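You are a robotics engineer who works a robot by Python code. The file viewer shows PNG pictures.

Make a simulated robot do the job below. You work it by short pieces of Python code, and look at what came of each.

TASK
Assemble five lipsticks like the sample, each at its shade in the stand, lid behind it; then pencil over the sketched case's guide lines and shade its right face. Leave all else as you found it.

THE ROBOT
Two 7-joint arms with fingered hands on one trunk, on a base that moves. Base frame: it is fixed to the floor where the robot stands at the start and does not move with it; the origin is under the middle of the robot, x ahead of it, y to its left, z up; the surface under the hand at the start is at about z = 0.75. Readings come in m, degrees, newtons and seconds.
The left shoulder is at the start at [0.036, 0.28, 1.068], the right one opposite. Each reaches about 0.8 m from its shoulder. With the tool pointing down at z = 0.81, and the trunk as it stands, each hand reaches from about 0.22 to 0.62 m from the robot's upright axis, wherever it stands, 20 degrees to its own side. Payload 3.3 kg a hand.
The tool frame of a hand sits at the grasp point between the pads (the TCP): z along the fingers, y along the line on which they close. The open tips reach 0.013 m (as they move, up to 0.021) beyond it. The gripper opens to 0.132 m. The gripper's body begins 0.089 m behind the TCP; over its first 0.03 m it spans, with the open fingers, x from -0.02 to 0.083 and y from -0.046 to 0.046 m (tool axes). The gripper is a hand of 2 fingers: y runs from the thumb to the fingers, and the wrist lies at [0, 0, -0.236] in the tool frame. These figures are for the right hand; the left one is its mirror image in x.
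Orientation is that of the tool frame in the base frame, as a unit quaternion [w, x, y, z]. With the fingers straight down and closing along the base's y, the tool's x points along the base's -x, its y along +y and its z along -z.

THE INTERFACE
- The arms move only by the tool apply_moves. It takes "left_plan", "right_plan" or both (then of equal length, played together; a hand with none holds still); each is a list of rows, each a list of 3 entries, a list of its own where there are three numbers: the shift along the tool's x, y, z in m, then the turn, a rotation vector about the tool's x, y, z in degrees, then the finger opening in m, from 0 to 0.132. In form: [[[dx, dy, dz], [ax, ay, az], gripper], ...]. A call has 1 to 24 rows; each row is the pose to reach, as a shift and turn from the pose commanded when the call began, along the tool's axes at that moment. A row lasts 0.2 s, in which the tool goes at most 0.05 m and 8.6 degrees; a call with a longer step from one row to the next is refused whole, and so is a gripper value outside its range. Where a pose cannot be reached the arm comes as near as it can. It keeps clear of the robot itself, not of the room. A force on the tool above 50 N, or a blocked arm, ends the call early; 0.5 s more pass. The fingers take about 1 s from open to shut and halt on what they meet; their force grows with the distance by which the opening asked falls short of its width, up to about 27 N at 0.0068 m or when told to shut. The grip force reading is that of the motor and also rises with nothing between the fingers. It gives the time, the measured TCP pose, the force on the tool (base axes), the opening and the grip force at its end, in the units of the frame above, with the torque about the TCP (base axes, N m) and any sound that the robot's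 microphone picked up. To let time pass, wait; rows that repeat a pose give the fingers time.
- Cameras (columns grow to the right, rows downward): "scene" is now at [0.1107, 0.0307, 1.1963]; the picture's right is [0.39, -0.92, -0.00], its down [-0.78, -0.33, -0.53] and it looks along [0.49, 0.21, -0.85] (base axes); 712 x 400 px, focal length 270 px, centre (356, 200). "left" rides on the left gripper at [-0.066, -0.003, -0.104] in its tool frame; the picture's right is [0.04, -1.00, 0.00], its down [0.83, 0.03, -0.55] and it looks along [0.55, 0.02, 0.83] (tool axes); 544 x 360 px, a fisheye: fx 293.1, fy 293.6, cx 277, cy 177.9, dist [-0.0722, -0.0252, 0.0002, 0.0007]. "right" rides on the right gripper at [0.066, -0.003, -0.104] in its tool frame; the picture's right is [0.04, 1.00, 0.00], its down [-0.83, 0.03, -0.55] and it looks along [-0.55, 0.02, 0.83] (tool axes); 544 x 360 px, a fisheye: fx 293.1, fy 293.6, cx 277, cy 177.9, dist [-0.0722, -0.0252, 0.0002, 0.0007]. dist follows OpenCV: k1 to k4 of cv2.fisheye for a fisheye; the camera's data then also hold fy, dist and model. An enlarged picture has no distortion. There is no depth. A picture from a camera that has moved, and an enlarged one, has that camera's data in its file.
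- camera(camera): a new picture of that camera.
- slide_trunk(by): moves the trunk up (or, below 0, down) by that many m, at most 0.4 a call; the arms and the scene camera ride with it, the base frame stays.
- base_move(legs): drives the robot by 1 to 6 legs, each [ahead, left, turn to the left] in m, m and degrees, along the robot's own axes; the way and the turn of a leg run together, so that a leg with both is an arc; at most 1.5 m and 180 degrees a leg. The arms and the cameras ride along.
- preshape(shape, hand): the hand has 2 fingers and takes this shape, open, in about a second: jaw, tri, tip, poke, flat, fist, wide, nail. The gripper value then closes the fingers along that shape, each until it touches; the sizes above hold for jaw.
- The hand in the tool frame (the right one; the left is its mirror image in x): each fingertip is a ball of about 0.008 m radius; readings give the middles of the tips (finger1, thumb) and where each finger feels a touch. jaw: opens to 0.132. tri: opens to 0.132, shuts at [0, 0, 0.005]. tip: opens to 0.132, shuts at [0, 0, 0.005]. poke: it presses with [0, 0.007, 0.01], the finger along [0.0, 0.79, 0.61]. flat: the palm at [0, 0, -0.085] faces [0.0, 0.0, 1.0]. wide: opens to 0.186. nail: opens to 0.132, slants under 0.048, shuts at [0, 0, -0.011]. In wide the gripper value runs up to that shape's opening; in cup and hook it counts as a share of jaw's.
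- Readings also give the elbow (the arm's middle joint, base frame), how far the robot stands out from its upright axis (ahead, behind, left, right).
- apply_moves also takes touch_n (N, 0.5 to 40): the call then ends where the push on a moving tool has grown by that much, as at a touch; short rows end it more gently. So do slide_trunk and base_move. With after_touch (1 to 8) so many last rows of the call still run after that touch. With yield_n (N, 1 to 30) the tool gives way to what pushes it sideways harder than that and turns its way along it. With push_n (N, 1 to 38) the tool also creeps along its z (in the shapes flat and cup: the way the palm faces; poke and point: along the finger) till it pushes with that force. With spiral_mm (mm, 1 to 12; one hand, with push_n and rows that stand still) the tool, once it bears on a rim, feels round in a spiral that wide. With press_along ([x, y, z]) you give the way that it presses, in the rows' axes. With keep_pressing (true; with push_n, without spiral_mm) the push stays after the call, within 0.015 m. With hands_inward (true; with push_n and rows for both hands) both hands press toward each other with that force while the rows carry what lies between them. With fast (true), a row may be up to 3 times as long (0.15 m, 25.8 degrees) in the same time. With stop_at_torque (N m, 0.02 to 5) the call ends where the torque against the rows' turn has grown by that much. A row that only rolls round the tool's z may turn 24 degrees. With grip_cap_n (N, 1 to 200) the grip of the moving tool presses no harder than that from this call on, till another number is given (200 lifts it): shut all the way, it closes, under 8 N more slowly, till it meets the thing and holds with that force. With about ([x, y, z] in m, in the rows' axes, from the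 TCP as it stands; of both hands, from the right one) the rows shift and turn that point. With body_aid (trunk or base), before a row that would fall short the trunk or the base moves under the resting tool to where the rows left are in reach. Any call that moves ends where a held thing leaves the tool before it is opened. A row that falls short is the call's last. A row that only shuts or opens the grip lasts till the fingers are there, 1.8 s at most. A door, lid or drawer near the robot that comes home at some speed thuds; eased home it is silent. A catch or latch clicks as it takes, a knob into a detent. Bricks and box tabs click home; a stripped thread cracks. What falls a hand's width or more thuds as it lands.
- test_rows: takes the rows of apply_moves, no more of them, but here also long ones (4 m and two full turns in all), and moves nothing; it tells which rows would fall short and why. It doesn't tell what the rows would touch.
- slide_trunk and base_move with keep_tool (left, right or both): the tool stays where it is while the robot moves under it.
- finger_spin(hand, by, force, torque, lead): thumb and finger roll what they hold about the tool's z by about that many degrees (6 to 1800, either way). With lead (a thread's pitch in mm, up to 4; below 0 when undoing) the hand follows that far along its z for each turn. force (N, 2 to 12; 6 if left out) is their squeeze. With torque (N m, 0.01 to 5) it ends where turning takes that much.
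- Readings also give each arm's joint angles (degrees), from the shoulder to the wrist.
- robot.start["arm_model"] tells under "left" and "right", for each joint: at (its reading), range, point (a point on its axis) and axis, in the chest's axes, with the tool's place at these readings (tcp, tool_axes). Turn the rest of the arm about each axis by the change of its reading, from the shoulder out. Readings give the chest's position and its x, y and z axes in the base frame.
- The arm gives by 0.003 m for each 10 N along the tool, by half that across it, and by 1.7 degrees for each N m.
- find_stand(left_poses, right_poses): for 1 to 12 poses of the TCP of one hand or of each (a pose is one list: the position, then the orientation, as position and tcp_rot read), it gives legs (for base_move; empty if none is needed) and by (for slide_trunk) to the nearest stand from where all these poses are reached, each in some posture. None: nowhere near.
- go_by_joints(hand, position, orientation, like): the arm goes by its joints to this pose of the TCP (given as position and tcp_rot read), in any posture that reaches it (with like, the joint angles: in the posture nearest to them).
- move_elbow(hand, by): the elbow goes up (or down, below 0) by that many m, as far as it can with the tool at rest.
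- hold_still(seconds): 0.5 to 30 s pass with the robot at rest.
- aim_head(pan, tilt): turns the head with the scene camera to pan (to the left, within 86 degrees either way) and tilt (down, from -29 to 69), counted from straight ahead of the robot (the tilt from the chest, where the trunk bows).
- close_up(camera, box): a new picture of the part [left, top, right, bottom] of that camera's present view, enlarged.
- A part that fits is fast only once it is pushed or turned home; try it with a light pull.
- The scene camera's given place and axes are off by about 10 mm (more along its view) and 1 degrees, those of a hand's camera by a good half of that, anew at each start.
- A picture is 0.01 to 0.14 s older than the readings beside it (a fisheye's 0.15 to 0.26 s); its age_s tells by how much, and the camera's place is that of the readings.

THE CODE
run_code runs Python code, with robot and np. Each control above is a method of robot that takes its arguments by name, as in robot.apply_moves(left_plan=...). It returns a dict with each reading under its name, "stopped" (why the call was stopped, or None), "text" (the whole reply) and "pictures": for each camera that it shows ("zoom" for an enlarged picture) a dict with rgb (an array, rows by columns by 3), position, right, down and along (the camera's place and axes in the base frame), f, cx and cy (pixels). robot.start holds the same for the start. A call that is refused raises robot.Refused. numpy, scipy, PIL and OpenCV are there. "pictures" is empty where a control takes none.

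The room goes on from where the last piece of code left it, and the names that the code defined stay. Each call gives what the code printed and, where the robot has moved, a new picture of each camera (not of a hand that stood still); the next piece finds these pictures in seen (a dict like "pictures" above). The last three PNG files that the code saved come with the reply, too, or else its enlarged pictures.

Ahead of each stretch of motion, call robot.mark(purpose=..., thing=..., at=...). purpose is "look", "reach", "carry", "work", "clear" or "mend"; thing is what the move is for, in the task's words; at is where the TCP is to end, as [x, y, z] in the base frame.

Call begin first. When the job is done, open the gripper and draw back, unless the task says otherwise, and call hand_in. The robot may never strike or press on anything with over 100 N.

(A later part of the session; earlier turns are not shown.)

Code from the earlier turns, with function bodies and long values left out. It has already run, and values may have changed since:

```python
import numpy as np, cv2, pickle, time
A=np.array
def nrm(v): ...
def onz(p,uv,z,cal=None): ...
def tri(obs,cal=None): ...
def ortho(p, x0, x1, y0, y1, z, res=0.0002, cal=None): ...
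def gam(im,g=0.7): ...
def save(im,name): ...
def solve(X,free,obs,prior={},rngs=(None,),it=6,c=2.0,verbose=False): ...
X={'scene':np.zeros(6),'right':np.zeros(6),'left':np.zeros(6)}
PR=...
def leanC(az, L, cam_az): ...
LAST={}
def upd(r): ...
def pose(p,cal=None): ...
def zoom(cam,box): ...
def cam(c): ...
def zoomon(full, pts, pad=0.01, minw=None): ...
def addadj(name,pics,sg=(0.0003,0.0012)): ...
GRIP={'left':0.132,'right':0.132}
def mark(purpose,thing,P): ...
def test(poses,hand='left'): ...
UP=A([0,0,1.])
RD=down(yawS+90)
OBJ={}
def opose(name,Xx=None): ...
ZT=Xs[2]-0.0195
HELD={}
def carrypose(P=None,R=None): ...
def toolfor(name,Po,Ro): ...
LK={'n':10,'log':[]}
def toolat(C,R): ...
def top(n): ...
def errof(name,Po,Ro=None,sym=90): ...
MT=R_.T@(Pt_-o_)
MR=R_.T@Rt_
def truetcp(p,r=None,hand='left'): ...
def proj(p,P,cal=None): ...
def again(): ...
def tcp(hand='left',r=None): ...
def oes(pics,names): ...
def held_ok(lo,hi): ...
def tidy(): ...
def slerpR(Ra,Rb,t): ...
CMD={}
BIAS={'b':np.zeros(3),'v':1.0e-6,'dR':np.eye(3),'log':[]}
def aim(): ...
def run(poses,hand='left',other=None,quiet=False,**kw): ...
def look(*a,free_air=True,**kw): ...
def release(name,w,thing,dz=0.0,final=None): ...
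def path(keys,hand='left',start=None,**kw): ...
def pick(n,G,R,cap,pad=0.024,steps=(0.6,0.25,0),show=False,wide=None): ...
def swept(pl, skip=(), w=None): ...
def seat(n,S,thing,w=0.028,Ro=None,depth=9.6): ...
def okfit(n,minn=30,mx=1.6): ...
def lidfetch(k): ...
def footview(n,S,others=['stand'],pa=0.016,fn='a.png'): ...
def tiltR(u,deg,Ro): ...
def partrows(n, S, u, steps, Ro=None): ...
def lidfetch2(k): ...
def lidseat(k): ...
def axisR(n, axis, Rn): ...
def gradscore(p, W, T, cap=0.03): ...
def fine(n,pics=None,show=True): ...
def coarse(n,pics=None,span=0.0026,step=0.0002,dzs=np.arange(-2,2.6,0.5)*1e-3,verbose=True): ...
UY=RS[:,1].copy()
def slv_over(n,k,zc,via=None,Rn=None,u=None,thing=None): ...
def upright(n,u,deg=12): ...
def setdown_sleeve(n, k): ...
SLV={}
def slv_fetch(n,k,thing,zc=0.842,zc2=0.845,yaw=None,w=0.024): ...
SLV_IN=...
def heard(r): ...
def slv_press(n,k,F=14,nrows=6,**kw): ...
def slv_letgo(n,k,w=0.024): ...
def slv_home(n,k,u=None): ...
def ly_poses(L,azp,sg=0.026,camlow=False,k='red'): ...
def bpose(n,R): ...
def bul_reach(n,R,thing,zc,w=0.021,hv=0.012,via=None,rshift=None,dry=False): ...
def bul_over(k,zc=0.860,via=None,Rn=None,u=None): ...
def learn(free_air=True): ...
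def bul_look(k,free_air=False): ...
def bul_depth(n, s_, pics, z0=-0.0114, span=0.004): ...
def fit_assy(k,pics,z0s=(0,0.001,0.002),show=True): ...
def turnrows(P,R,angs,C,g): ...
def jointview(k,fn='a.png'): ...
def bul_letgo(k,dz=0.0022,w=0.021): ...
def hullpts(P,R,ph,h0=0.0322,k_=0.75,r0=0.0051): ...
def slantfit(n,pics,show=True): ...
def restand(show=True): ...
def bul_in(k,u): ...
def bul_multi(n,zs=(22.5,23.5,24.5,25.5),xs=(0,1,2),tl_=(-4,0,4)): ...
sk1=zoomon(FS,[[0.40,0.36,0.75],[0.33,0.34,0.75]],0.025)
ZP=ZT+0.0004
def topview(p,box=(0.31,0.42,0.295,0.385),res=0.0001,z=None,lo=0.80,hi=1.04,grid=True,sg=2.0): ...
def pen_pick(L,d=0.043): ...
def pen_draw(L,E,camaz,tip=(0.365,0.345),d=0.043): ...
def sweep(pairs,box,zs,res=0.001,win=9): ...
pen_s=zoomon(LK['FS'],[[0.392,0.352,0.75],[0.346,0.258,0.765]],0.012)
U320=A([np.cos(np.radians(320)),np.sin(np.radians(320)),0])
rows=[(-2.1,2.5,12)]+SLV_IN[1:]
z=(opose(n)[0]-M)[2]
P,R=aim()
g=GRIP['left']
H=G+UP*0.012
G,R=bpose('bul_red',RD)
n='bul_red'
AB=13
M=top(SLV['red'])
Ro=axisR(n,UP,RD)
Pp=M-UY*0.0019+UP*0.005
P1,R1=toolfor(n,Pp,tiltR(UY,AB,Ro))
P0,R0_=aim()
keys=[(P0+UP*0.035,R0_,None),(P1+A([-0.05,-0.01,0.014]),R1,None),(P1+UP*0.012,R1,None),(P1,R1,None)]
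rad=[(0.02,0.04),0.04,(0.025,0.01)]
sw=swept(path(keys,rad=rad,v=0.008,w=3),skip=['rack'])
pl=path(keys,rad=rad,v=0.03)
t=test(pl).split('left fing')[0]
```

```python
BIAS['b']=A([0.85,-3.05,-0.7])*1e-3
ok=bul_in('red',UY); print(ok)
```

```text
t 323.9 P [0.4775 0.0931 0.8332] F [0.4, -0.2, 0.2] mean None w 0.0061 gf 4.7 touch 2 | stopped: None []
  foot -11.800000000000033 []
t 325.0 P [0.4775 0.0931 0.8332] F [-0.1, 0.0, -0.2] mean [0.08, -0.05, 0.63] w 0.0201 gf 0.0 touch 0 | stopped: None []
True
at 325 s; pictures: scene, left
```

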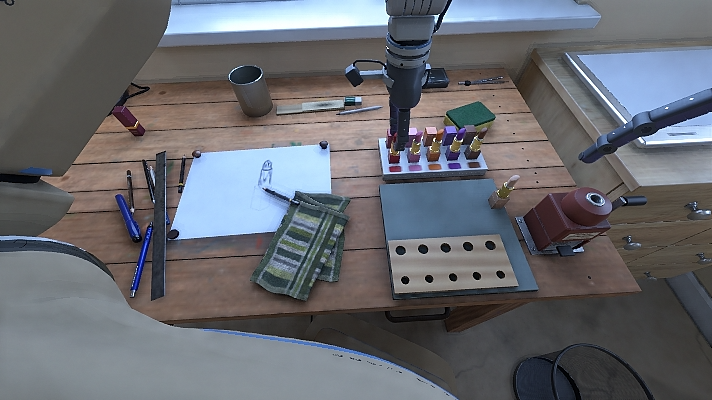

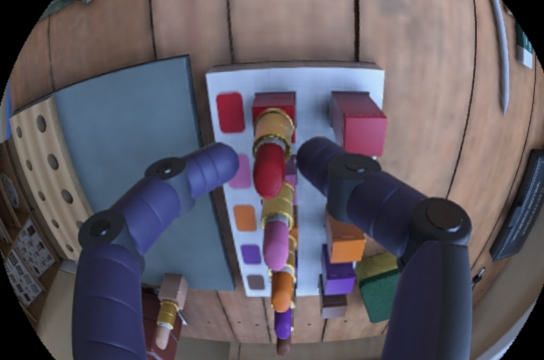

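```python
print(tri([(pen_s,A([237.5,136])),(sk1,A([348,104.5]))]), tri([(pen_s,A([409,212])),(sk1,A([583,94]))]), tri([(pen_s,A([467,236])),(sk1,A([659,95]))]))
T0=onz(pen_s,A([237.5,136]),ZP+0.0017); E0=onz(pen_s,A([466,236]),ZP+0.0145); print(T0,E0,np.linalg.norm(E0-T0))
PT=T0.copy(); PAX=nrm(E0-T0); PAZ=np.degrees(np.arctan2(PAX[1],PAX[0]))%360; print(PAZ,np.degrees(np.arcsin(PAX[2])))
def pen_pick(L,d=0.048,hmin=0.0094):
    R=leanC(PAZ,L,PAZ+180); C=PT+PAX*d; C[2]=max(C[2],ZP+hmin); return toolat(C,R),R
for L in (40,45,50):
    G,R=pen_pick(L); P0,R0_=aim()
    keys=[(P0+UP*0.042,R0_,None),(G+UP*0.075,slerpR(R0_,R,0.85),0.02),(G+UP*0.04,R,0.02),(G+UP*0.014,R,0.02)]
    pl=path(keys,rad=[(0.014,0.03),0.04,0.015],v=0.036); print(L,len(pl),swept(path(keys,rad=[(0.014,0.03),0.04,0.015],v=0.01,w=3))[:4],test(pl+[(G,R,0.02)]).split('left fing')[0])
```

```text
(array([0.3913, 0.3507, 0.7521]), [0.06, 0.06]) (array([0.3633, 0.283 , 0.7605]), [0.41, 0.41]) (array([0.3542, 0.2618, 0.763 ]), [0.3, 0.3])
[0.3916 0.3508 0.7518] [0.3535 0.2616 0.7646] 0.09786405283697537
246.90521998459457 7.515458672512316
40 12 [('bul_red', 'finger', 3.8, 0), ('slvly', 'finger', 7.7, 0), ('table', 'finger', 14.8, 35), ('lid_red', 'finger', 21.4, 0)] every row is in reach

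45 12 [('bul_red', 'finger', 3.8, 0), ('slvly', 'finger', 7.7, 0), ('table', 'finger', 14.9, 35), ('lid_red', 'finger', 21.4, 0)] every row is in reach

50 12 [('bul_red', 'finger', 3.8, 0), ('slvly', 'finger', 7.7, 0), ('table', 'finger', 14.9, 35), ('lid_red', 'finger', 21.4, 0)] every row is in reach
at 325 s; pictures: scene
```

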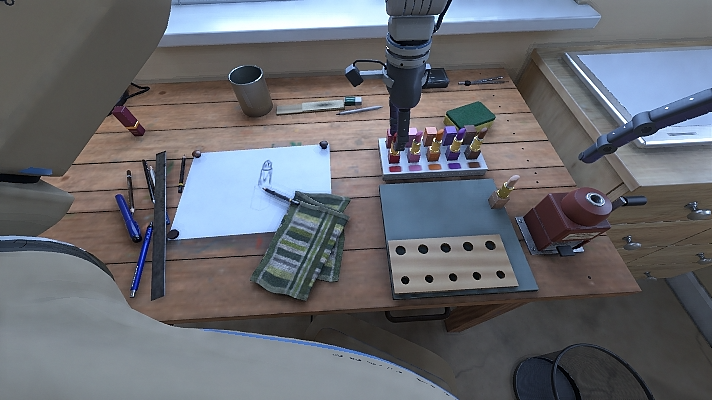

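```python
def scenefix():
    LK['n']+=1; asn='as%d'%LK['n']; FS=cam('scene'); addadj(asn,[FS],(0.001,0.004)); X[asn]=X[LK['as']].copy(); LK['as']=asn
    ws=zoomon(FS,[[0.25,-0.1,0.77],[0.23,0.08,0.77],[0.53,0.13,0.77],[0.56,-0.09,0.77]],0.01); ws['hp']=tcp()+(0.02,)
    of=oes([ws],list(OBJ)); solve(X,[asn],of,PR,rngs=(5,3,2),it=3); LK['FS']=FS; LK['ws']=ws; LK['of_ws']=of
    print('scene adj',(X[asn]*1000).round(2),'%.2f'%np.median(np.abs(np.concatenate([o.res(X)*o.sig for o in of])))); return FS
FS=scenefix()
RBOX=(0.26,0.58,0.13,0.58); RES=0.00025
def mosaic(FS,box,res,z):
    x0,x1,y0,y1=box; uv=proj(FS,A([[x,y,z] for x in (x0,x1) for y in (y0,y1)])); lo=np.clip(uv.min(0),0,[712,400]); hi=np.clip(uv.max(0),0,[712,400]); acc=0; wt=0
    for u in np.arange(lo[0],hi[0],150):
        for v in np.arange(lo[1],hi[1],80):
            p=zoom('scene',[u,v,min(u+178,712),min(v+100,400)]); p['adj']=FS['adj']
            im=ortho(p,*box,z,res).astype(np.float32); m=dict(p); m['rgb']=np.full_like(p['rgb'],255); w=cv2.GaussianBlur(cv2.erode(ortho(m,*box,z,res)[:,:,0],np.ones((25,25),np.uint8)).astype(np.float32),(0,0),5)
            acc=acc+im*w[:,:,None]; wt=wt+w
    return acc/np.maximum(wt,1e-3)[:,:,None]
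REFc=mosaic(FS,RBOX,RES,ZP); print(REFc.shape); save(gam(np.clip(REFc,0,255),0.8),'a.png')
skA=zoomon(FS,[[0.42,0.35,ZP],[0.335,0.34,ZP]],0.005)
```

```text
scene adj [ 0.39 -0.17 -0.62 -1.17 -0.59 -1.63] 0.21
(1280, 1800, 3)
at 325 s; pictures: a.png
```

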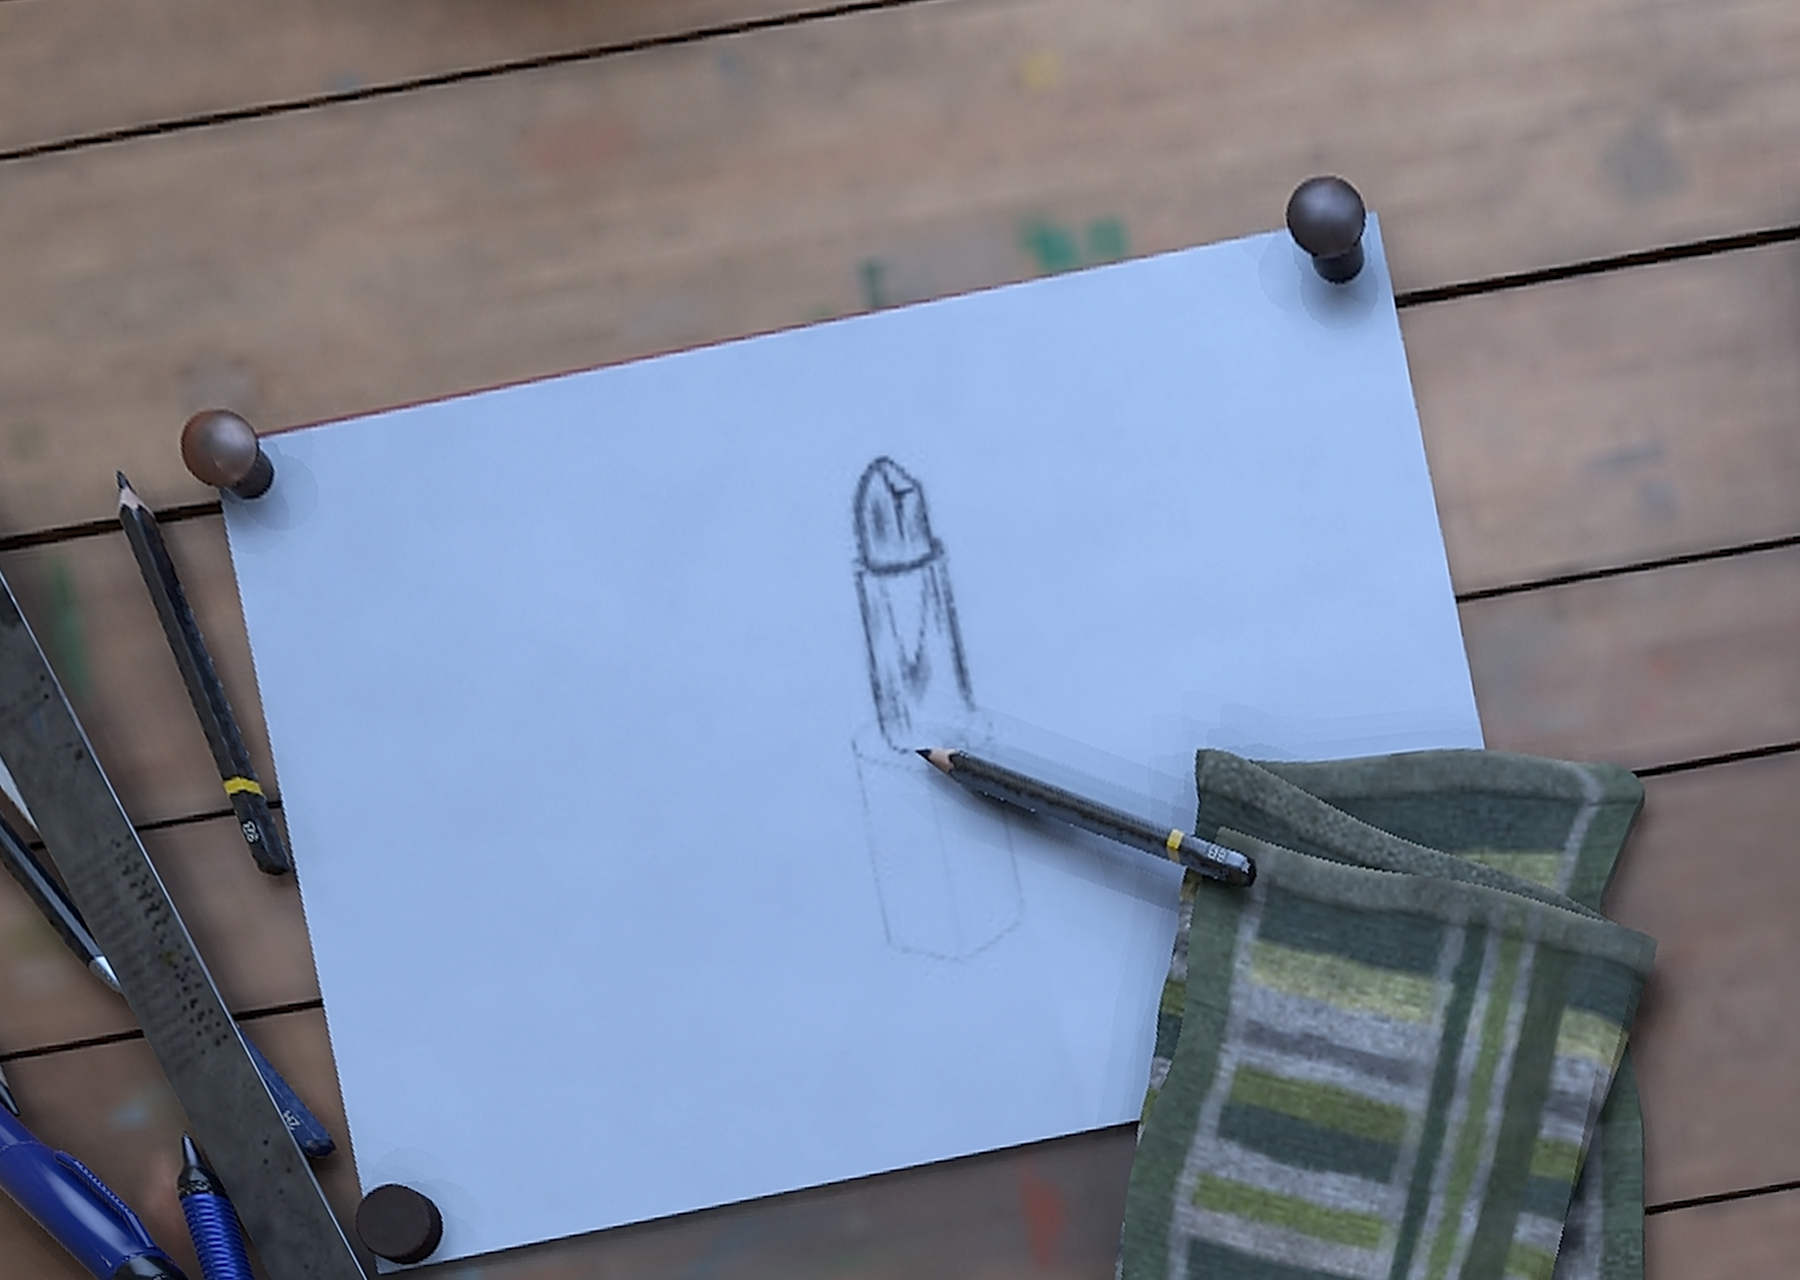

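```python
LP=45; G,R=pen_pick(LP); P0,R0_=aim(); BIAS['b']=A([0.4,-2.6,-0.8])*1e-3
keys=[(P0+UP*0.042,R0_,None),(G+UP*0.075,slerpR(R0_,R,0.85),0.02),(G+UP*0.04,R,0.02),(G+UP*0.014,R,0.02)]
pl=path(keys,rad=[(0.014,0.03),0.04,0.015],v=0.036)
mark('reach','pencil',G); run(pl); upd(robot.hold_still(seconds=0.5)); print(LAST['left_joint angles'])
FL=cam('left'); save(gam(FL['rgb'],0.8),'b.png')
```

```text
t 327.8 P [0.3716 0.3045 0.7766] F [0.4, 0.0, 0.3] mean None w 0.0191 gf 0.0 touch 0 | stopped: None []
[121.0, -13.5, -136.7, 119.2, -75.0, 18.3, 17.2]
at 328 s; pictures: scene, left, b.png
```

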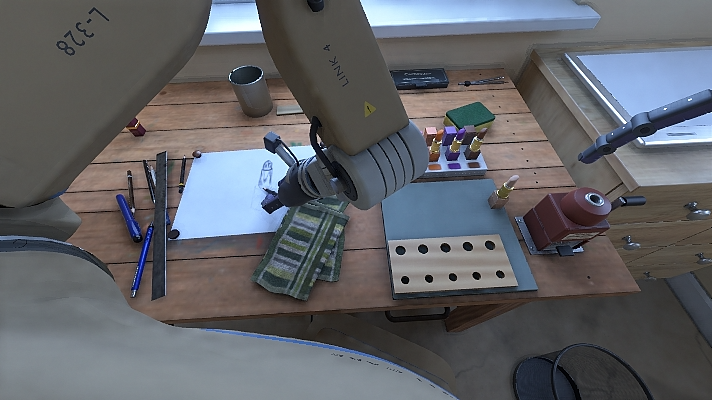

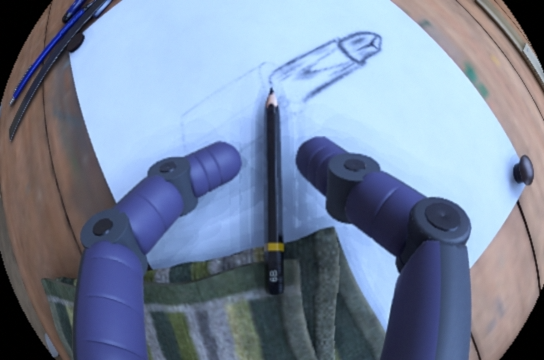

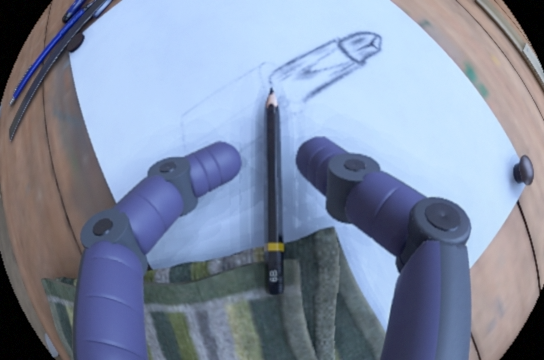

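```python
import inspect
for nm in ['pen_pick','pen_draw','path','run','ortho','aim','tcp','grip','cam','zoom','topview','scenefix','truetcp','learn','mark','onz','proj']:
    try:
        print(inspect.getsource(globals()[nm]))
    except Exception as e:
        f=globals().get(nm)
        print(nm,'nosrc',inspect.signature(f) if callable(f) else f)
print(tcp(), BIAS, ZT, ZP, PT, PAX, PAZ, LP)
```

```text
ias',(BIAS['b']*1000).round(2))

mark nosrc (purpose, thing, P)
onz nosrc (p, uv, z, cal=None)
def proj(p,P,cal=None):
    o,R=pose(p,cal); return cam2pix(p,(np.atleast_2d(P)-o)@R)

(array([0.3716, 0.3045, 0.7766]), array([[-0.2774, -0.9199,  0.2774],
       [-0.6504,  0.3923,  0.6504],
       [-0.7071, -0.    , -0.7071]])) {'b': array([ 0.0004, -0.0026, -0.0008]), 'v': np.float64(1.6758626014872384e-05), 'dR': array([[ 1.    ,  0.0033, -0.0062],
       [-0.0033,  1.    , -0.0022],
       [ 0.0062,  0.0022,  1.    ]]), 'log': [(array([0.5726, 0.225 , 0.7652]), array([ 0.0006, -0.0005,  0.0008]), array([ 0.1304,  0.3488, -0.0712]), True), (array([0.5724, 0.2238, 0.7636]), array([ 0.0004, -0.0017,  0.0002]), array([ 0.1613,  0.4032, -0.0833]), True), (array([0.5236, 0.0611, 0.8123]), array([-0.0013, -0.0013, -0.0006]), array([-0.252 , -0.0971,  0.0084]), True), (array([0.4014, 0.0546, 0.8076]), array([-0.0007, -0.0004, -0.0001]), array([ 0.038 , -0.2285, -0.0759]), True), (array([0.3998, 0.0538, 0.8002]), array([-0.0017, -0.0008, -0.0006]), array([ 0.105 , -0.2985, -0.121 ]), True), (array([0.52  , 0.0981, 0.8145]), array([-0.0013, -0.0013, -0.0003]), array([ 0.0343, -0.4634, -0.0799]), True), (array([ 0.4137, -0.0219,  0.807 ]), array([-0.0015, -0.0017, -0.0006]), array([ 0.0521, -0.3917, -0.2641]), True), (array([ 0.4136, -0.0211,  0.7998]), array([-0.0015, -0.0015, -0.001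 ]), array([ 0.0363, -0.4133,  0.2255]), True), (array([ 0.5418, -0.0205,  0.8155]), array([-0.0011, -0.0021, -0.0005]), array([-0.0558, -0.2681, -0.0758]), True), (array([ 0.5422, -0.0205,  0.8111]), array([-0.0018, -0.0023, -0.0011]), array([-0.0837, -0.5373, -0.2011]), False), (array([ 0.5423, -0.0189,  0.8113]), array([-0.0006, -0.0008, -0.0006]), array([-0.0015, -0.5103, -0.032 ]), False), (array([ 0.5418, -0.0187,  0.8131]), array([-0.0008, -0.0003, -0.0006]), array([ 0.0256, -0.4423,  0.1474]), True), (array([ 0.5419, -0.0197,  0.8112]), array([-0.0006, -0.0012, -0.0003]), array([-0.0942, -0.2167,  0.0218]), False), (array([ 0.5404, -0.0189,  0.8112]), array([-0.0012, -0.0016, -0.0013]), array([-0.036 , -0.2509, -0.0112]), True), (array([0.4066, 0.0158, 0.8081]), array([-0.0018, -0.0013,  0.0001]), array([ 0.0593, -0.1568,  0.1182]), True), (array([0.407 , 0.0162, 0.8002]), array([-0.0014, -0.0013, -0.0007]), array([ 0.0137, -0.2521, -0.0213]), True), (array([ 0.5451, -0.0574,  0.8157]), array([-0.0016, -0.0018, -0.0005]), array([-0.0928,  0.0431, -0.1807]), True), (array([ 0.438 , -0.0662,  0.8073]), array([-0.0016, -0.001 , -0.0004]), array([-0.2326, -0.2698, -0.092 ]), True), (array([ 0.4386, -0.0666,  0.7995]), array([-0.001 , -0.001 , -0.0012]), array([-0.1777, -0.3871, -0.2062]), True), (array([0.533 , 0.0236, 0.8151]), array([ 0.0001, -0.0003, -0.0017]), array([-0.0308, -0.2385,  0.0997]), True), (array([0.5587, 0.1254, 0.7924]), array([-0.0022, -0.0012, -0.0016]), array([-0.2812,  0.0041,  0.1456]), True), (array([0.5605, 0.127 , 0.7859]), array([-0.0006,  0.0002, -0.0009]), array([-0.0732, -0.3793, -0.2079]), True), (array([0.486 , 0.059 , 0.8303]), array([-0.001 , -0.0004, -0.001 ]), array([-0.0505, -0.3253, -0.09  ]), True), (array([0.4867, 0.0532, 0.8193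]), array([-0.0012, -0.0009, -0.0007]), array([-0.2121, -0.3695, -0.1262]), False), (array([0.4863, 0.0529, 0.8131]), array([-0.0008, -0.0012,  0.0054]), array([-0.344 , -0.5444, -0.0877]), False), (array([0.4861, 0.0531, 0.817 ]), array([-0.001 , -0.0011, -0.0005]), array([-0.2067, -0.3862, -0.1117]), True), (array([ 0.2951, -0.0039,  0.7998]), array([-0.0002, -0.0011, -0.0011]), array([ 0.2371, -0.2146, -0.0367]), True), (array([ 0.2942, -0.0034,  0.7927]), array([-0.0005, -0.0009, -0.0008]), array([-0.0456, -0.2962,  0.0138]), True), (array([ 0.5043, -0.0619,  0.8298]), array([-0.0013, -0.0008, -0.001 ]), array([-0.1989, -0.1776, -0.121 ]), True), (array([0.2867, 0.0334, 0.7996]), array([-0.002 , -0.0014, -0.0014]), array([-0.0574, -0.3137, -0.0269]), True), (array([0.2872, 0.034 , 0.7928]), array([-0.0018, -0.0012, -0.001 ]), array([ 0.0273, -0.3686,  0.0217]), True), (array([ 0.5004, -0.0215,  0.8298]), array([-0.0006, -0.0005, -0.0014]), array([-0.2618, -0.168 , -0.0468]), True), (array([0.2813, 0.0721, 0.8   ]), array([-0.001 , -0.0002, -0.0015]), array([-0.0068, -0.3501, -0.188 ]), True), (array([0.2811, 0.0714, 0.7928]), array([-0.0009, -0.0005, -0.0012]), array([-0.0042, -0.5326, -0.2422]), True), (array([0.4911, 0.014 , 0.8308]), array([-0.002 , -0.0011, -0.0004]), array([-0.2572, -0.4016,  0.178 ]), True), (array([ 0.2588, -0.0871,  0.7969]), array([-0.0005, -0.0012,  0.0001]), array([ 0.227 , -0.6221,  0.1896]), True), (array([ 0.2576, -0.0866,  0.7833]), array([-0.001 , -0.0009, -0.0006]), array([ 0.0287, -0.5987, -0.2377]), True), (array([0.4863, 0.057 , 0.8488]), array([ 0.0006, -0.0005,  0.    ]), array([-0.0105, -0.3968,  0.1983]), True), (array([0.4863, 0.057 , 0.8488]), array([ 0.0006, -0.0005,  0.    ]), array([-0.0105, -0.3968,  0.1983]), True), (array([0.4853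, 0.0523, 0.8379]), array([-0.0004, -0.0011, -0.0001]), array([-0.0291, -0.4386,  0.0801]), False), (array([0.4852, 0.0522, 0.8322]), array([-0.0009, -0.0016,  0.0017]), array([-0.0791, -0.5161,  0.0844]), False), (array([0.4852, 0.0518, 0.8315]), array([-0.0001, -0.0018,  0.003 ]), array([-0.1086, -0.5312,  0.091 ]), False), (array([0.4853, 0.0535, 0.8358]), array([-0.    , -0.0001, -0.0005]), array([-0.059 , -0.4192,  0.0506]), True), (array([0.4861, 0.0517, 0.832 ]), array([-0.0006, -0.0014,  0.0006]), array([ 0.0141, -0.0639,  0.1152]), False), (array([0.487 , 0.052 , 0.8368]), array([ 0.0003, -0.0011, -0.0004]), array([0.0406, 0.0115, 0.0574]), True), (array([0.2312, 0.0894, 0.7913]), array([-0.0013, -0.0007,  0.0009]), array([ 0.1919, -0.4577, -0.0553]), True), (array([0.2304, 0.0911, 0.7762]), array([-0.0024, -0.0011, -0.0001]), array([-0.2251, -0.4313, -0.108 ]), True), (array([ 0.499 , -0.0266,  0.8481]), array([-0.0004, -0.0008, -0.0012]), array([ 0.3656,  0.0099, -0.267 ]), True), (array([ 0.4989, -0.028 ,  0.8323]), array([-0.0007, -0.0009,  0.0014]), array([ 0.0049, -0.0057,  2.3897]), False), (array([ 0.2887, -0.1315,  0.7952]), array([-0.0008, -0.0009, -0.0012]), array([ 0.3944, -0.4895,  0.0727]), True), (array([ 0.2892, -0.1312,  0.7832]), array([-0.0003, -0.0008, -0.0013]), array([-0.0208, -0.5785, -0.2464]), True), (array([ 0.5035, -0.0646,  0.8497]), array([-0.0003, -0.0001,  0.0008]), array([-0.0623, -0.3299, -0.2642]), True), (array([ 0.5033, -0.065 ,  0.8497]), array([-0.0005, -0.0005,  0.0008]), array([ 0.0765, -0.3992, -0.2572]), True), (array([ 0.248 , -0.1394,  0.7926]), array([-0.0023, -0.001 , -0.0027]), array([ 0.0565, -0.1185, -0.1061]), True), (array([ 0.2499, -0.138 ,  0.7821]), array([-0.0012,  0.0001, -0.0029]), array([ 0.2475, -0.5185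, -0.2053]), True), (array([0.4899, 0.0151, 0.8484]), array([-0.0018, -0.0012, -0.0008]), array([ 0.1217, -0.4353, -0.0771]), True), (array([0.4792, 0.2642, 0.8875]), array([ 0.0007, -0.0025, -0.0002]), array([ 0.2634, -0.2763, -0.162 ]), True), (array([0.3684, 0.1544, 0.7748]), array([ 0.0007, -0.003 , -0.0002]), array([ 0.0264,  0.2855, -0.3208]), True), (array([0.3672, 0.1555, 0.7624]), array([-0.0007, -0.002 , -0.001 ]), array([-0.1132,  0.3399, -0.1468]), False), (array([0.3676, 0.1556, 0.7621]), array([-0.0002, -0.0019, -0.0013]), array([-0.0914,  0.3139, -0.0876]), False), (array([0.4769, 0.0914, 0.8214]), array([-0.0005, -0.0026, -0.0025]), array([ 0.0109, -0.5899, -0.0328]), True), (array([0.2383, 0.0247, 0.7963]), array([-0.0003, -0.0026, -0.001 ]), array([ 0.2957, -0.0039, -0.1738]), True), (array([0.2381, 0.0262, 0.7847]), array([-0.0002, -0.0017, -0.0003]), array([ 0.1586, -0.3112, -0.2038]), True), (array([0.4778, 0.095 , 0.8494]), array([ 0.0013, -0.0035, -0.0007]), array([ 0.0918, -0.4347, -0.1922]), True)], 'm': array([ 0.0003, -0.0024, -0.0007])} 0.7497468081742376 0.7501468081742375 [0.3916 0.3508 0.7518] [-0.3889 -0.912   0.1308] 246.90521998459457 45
at 328 s; pictures: none, as the robot has not moved
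```

```python
FL=cam('left'); FS0=cam('scene')
save(cv2.resize(FL['rgb'],None,fx=2,fy=2,interpolation=cv2.INTER_CUBIC),'fl.png')
save(cv2.resize(FS0['rgb'],None,fx=2,fy=2,interpolation=cv2.INTER_CUBIC),'fs.png')
save(cv2.resize(REFc if REFc.dtype==np.uint8 else np.clip(REFc,0,255).astype(np.uint8),None,fx=0.8,fy=0.8,interpolation=cv2.INTER_AREA),'ref.png')
print(REFc.shape,REFc.dtype,LK.keys(),MT,MR,X['left'],X['scene'])
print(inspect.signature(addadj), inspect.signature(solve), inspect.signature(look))
```

```text
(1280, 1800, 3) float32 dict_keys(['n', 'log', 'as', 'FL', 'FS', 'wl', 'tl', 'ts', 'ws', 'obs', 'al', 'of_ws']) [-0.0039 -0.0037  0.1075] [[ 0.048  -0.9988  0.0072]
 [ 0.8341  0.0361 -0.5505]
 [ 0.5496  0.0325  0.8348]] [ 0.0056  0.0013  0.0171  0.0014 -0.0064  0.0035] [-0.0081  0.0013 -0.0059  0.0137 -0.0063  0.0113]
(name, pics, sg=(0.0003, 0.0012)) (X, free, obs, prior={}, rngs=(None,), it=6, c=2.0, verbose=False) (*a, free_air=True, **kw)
at 328 s; pictures: fl.png, fs.png, ref.png
```

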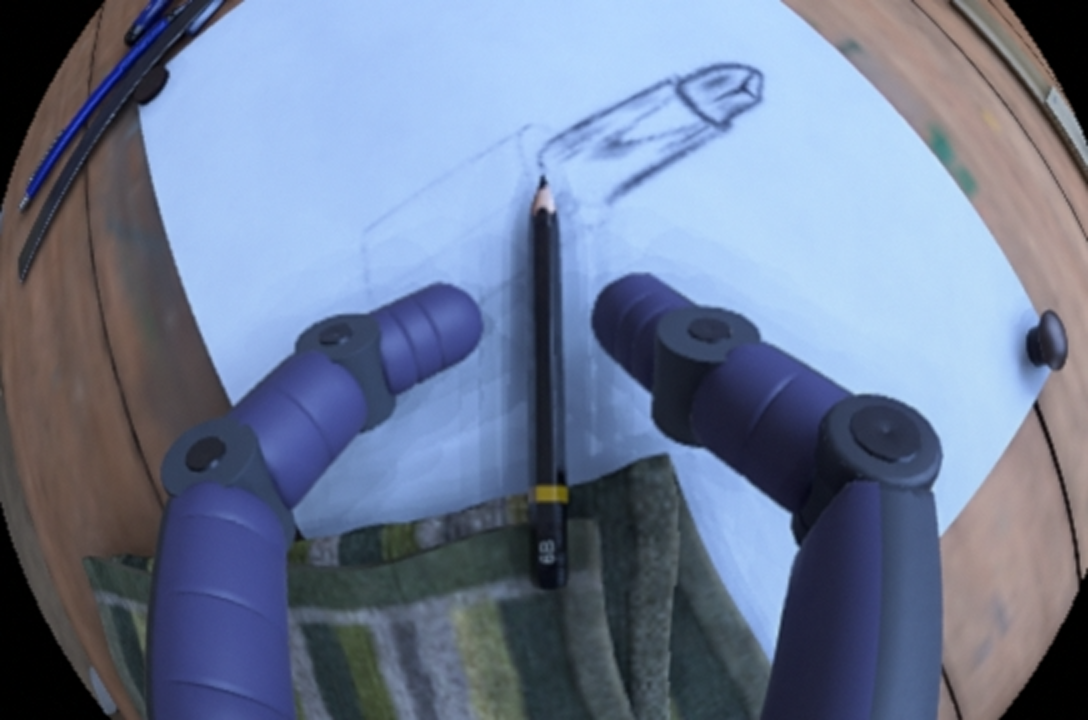

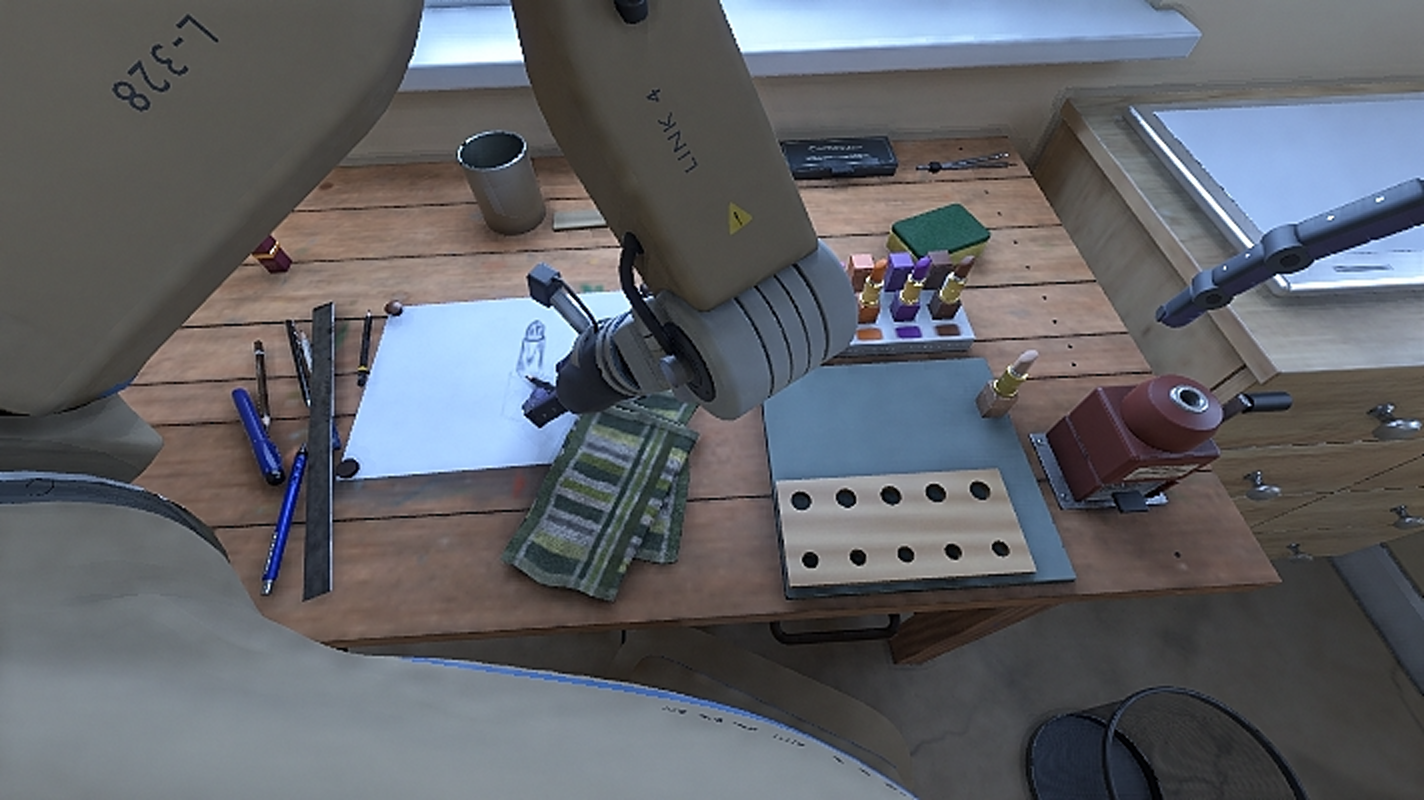

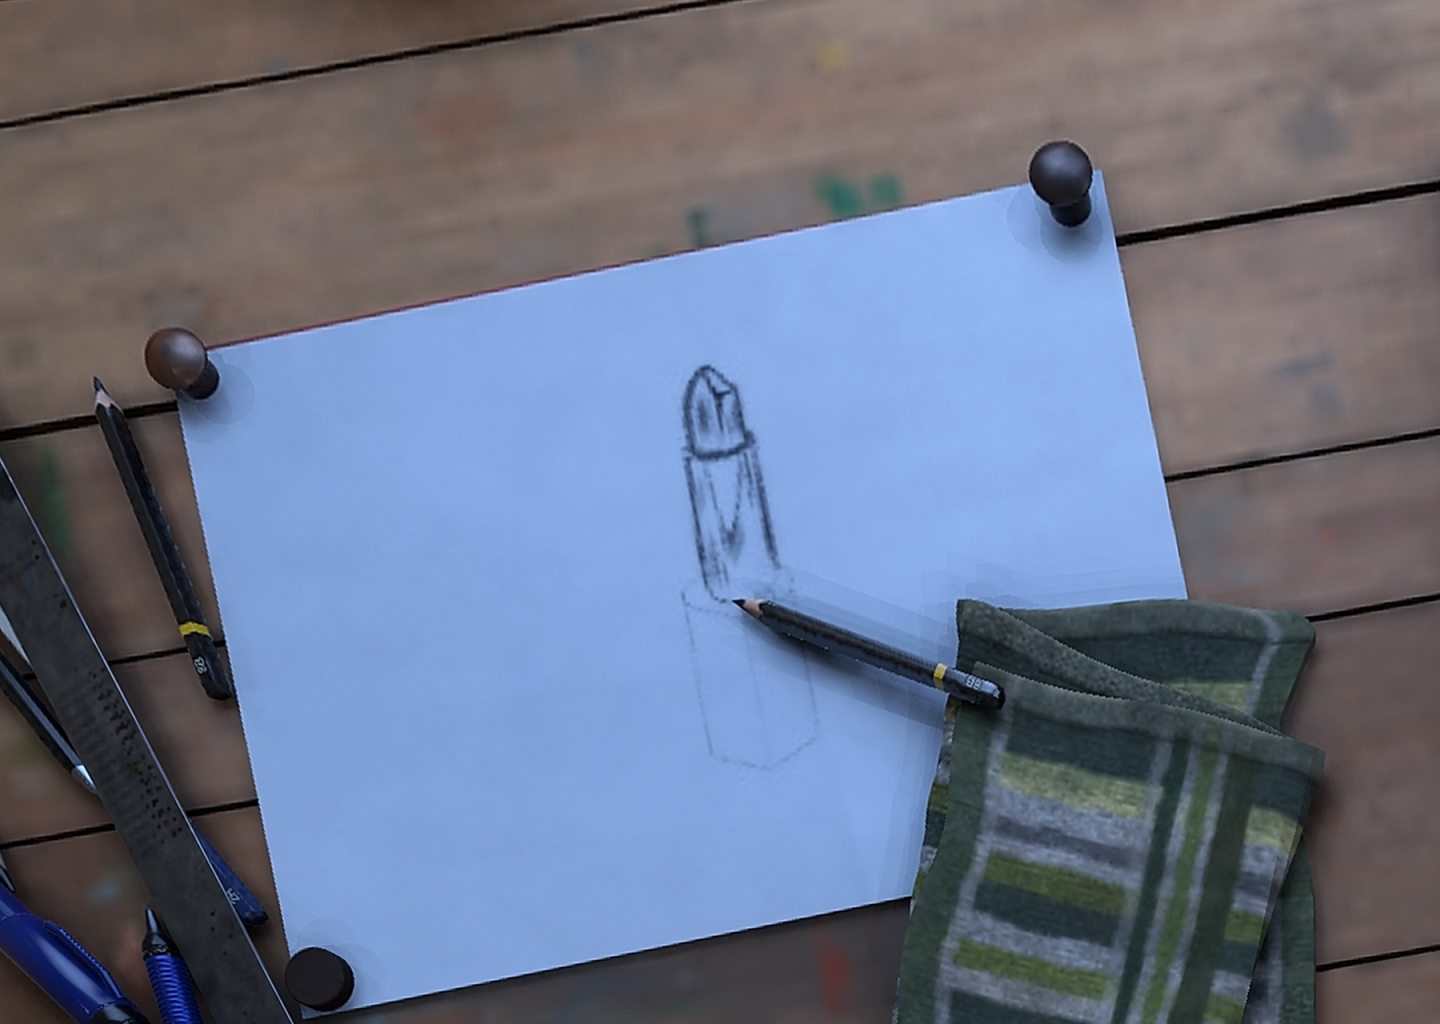

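```python
z1=zoom('left',[170,20,400,200])
z2=zoom('left',[230,70,320,310])
print({k:(v if k!='rgb' else v.shape) for k,v in z1.items()})
save(z1['rgb'],'z1.png'); save(z2['rgb'],'z2.png')
tv=topview(z1,box=(0.33,0.48,0.29,0.39),res=0.000125)
tv2=topview(skA,box=(0.33,0.48,0.29,0.39),res=0.000125)
save(np.hstack([tv,tv2]),'tv.png')
```

```text
{'position': array([0.3648, 0.2821, 0.8989]), 'right': array([ 0.9089, -0.4157, -0.0332]), 'down': array([-0.4138, -0.889 , -0.196 ]), 'along': array([ 0.0519,  0.1919, -0.98  ]), 'f': 554.0, 'cx': 249.3, 'cy': 438.0, 'age_s': 0.163, 'rgb': (544, 544, 3), 'cam': 'left', 'base': 'b2'}
Traceback (most recent call last):
  File "code173", line 7, in <module>
    save(np.hstack([tv,tv2]),'tv.png')
         ~~~~~~~~~^^^^^^^^^^
ValueError: setting an array element with a sequence. The requested array has an inhomogeneous shape after 3 dimensions. The detected shape was (2, 1200, 801) + inhomogeneous part.
at 328 s; pictures: z1.png, z2.png
```

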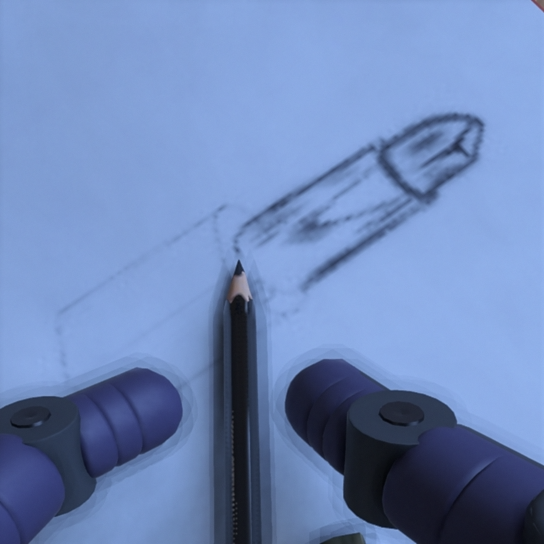

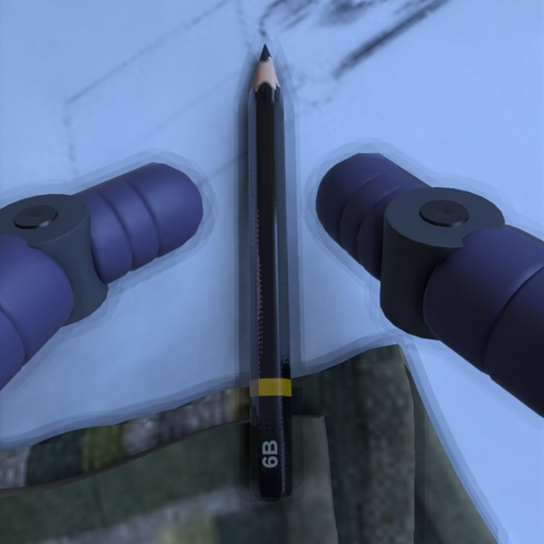

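```python
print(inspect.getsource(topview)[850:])
print(type(tv),[type(a) for a in tv])
save(np.hstack([tv[0],tv2[0]]),'tv.png')
o,Rc=pose(z1); print(o,Rc, truetcp(FL))
```

```text
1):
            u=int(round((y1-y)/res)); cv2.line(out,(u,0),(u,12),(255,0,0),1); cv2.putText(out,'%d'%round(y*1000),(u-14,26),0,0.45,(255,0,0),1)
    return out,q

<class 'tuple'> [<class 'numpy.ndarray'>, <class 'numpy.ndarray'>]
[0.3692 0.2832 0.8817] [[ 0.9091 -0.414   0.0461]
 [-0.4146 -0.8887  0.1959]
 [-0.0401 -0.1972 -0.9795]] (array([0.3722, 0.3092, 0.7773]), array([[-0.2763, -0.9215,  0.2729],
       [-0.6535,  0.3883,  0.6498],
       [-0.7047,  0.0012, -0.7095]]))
at 328 s; pictures: tv.png
```

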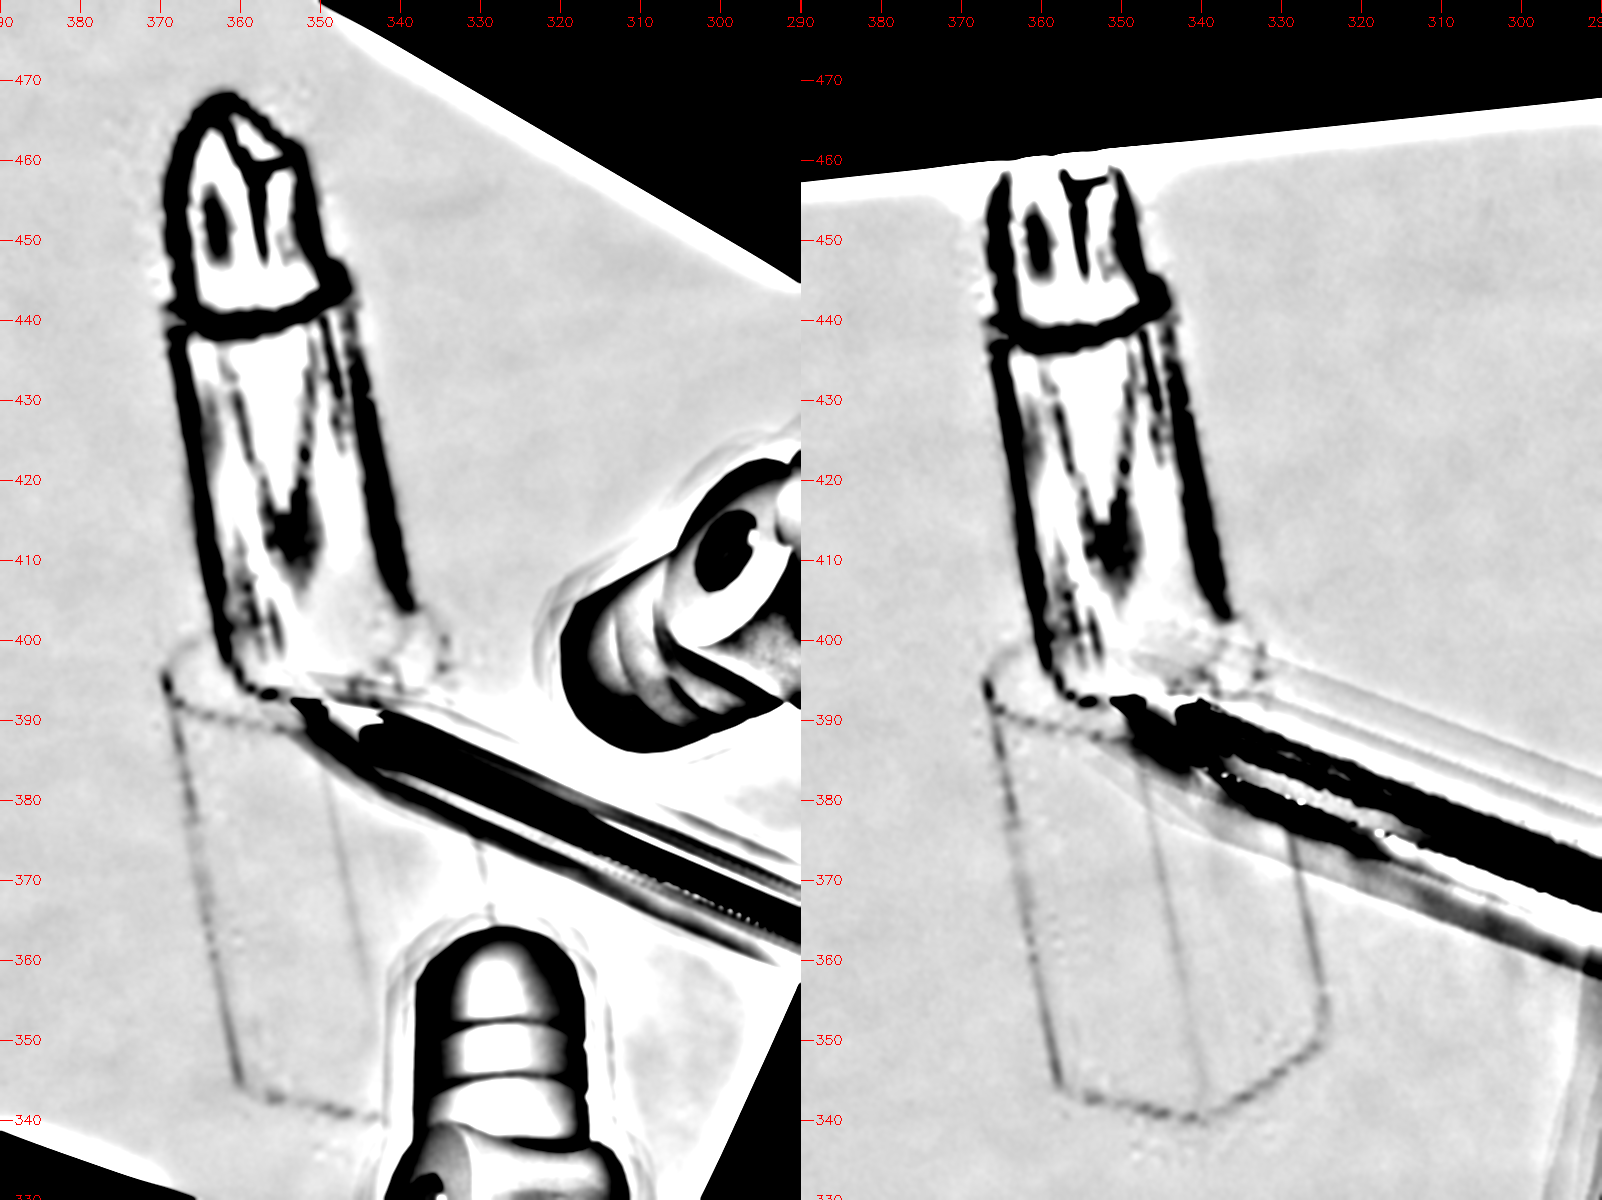

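```python
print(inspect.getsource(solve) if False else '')
from scipy.optimize import least_squares
def polymask(polys,shape,sc=1/0.8):
    m=np.ones(shape,np.uint8)
    for pl in polys: cv2.fillPoly(m,[np.round(A(pl,float)*sc).astype(np.int32)],0)
    return m
EXC=[[(1010,130),(1112,130),(1112,265),(1010,265)],[(135,315),(245,315),(245,430),(135,430)],[(0,370),(110,365),(245,690),(280,920),(310,1024),(0,1024)],
     [(275,935),(365,935),(365,1020),(275,1020)],[(728,585),(790,560),(1010,660),(1010,740),(925,740),(728,625)],[(945,585),(1330,595),(1340,760),(1330,1024),(880,1024),(905,880)]]
REFm=polymask(EXC,REFc.shape[:2])
def hp(g,s1=1.2,s2=14):
    g=np.log(np.maximum(g,8).astype(np.float32)); return cv2.GaussianBlur(g,(0,0),s1)-cv2.GaussianBlur(g,(0,0),s2)
REFg=hp(REFc.mean(2))
def px2xy(u,v,box=RBOX,res=RES): return box[1]-v*res, box[3]-u*res
def xy2px(x,y,box=RBOX,res=RES): return (box[3]-y)/res,(box[1]-x)/res
def matches(p,ref=None,refm=None,hw=24,rng=16,step=28,minncc=0.72,minstd=0.012):
    ref=REFg if ref is None else ref; refm=REFm if refm is None else refm
    im=ortho(p,*RBOX,ZP,RES).astype(np.float32)[:ref.shape[0],:ref.shape[1]]
    ok=cv2.erode((im.max(2)>12).astype(np.uint8),np.ones((9,9),np.uint8))
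    g=im.mean(2); w=cv2.GaussianBlur(ok.astype(np.float32),(0,0),14); lg=np.log(np.maximum(g,8))
    g=cv2.GaussianBlur(lg,(0,0),1.2)-cv2.GaussianBlur(lg*ok,(0,0),14)/np.maximum(w,1e-3)
    out=[]; m=hw+rng
    for v in range(m,ref.shape[0]-m,step):
        for u in range(m,ref.shape[1]-m,step):
            if not ok[v-hw:v+hw+1,u-hw:u+hw+1].all() or not refm[v-hw-4:v+hw+5,u-hw-4:u+hw+5].all(): continue
            t=g[v-hw:v+hw+1,u-hw:u+hw+1]
            if t.std()<minstd or ref[v-hw:v+hw+1,u-hw:u+hw+1].std()<minstd*0.7: continue
            r=cv2.matchTemplate(ref[v-m:v+m+1,u-m:u+m+1],t,cv2.TM_CCOEFF_NORMED)
            yy,xx=np.mgrid[-rng:rng+1,-rng:rng+1]; j,i=np.unravel_index(np.argmax(r-0.00008*(xx**2+yy**2)),r.shape)
            if r[j,i]<minncc or min(i,j)<2 or max(i,j)>2*rng-2: continue
            q=r[j-1:j+2,i-1:i+2]; gx=(q[1,2]-q[1,0])/2; gy=(q[2,1]-q[0,1])/2
            Hh=-A([[q[1,2]+q[1,0]-2*q[1,1],(q[2,2]+q[0,0]-q[0,2]-q[2,0])/4],[(q[2,2]+q[0,0]-q[0,2]-q[2,0])/4,q[2,1]+q[0,1]-2*q[1,1]]])
            ev,V=np.linalg.eigh(Hh); ev=np.maximum(ev,1e-5)
            if ev[0]<0.12*ev[1]: ev[0]=1e-6
            d=V@((V.T@A([gx,gy]))/np.maximum(ev,0.1*ev[1])); d=np.clip(d,-1,1)
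            W=(np.sqrt(ev/(1.03-r[j,i]))[:,None]*V.T)*2.0   # per px
            x,y=px2xy(u,v); uv=proj(p,[x,y,ZP])[0]; xr,yr=px2xy(u+i-rng+d[0],v+j-rng+d[1])
            out.append((p,uv,A([xr,yr]),W,r[j,i]))
    return out
def onz_many(p,uvs,z,cal=None):
    return A([onz(p,uv,z,cal) for uv in uvs])
def paperfix(pics,name=None,sg=(0.004,0.008),rngs=(18,6),x0=None,verbose=True,**kw):
    if name is None:
        LK['n']+=1; name='ap%d'%LK['n']; addadj(name,pics,sg)
        if x0 is not None: X[name]=x0.copy()
    for rng in rngs:
        M=sum([matches(p,rng=rng,**kw) for p in pics],[])
        rays=[]
        for p,uv,xy,W,c in M:
            o,R=pose(p); d=onz(p,uv,ZP)-o; rays.append(R.T@d/np.linalg.norm(d))
        rays=A(rays); XY=A([m[2] for m in M]); WW=A([m[3] for m in M]); idx=[A([i for i,m in enumerate(M) if m[0] is p],int) for p in pics]
        def raw(a):
            X[name]=a; P=np.zeros((len(M),2))
            for p,ii in zip(pics,idx):
                if len(ii)==0: continue
                o,R=pose(p); d=rays[ii]@R.T; P[ii]=(o+d*((ZP-o[2])/d[:,2])[:,None])[:,:2]
            e=(P-XY); return np.c_[-e[:,1],-e[:,0]]/RES
        def f(a):
            e=np.einsum('nij,nj->ni',WW,raw(a)).ravel(); return np.r_[np.sign(e)*np.sqrt(2*np.log1p(e*e/2)),a[:3]/sg[0],a[3:]/sg[1]]
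        s=least_squares(f,X[name].copy(),x_scale=[1e-3]*3+[3e-3]*3); X[name]=s.x
    e=np.einsum('nij,nj->ni',WW,raw(s.x)); cov=np.linalg.inv(s.jac.T@s.jac)
    if verbose: print(name,len(M),'adj mm',(s.x[:3]*1000).round(2),'deg',np.degrees(s.x[3:]).round(2),'med',np.median(np.linalg.norm(e,axis=1)).round(2),'sd',(np.sqrt(np.diag(cov))*1000).round(2))
    LK['M']=M; LK['Me']=raw(s.x); return name
t1=zoom('left',[20,0,290,200]); t2=zoom('left',[270,0,540,230])
import time; t0=time.time()
nm=paperfix([FL,t1,t2]); print(time.time()-t0)
for p in (z1,z2): p['adj']=nm
print(truetcp(FL), CMD['P'])
im=ortho(FL,*RBOX,ZP,RES)[:1280,:1800]
vis=(0.5*im+0.5*REFc).astype(np.uint8).copy()
for m,e in zip(LK['M'],LK['Me']):
    u,v=xy2px(*m[2]); cv2.circle(vis,(int(u),int(v)),3,(255,0,0),-1); cv2.line(vis,(int(u),int(v)),(int(u+10*e[0]),int(v+10*e[1])),(255,255,0),1)
save(vis,'vis.png')
```

```text
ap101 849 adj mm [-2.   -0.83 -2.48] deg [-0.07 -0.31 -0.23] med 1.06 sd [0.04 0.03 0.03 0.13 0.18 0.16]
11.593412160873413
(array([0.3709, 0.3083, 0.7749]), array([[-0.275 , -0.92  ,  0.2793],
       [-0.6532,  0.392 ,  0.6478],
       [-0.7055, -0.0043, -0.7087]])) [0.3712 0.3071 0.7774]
at 328 s; pictures: vis.png
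```

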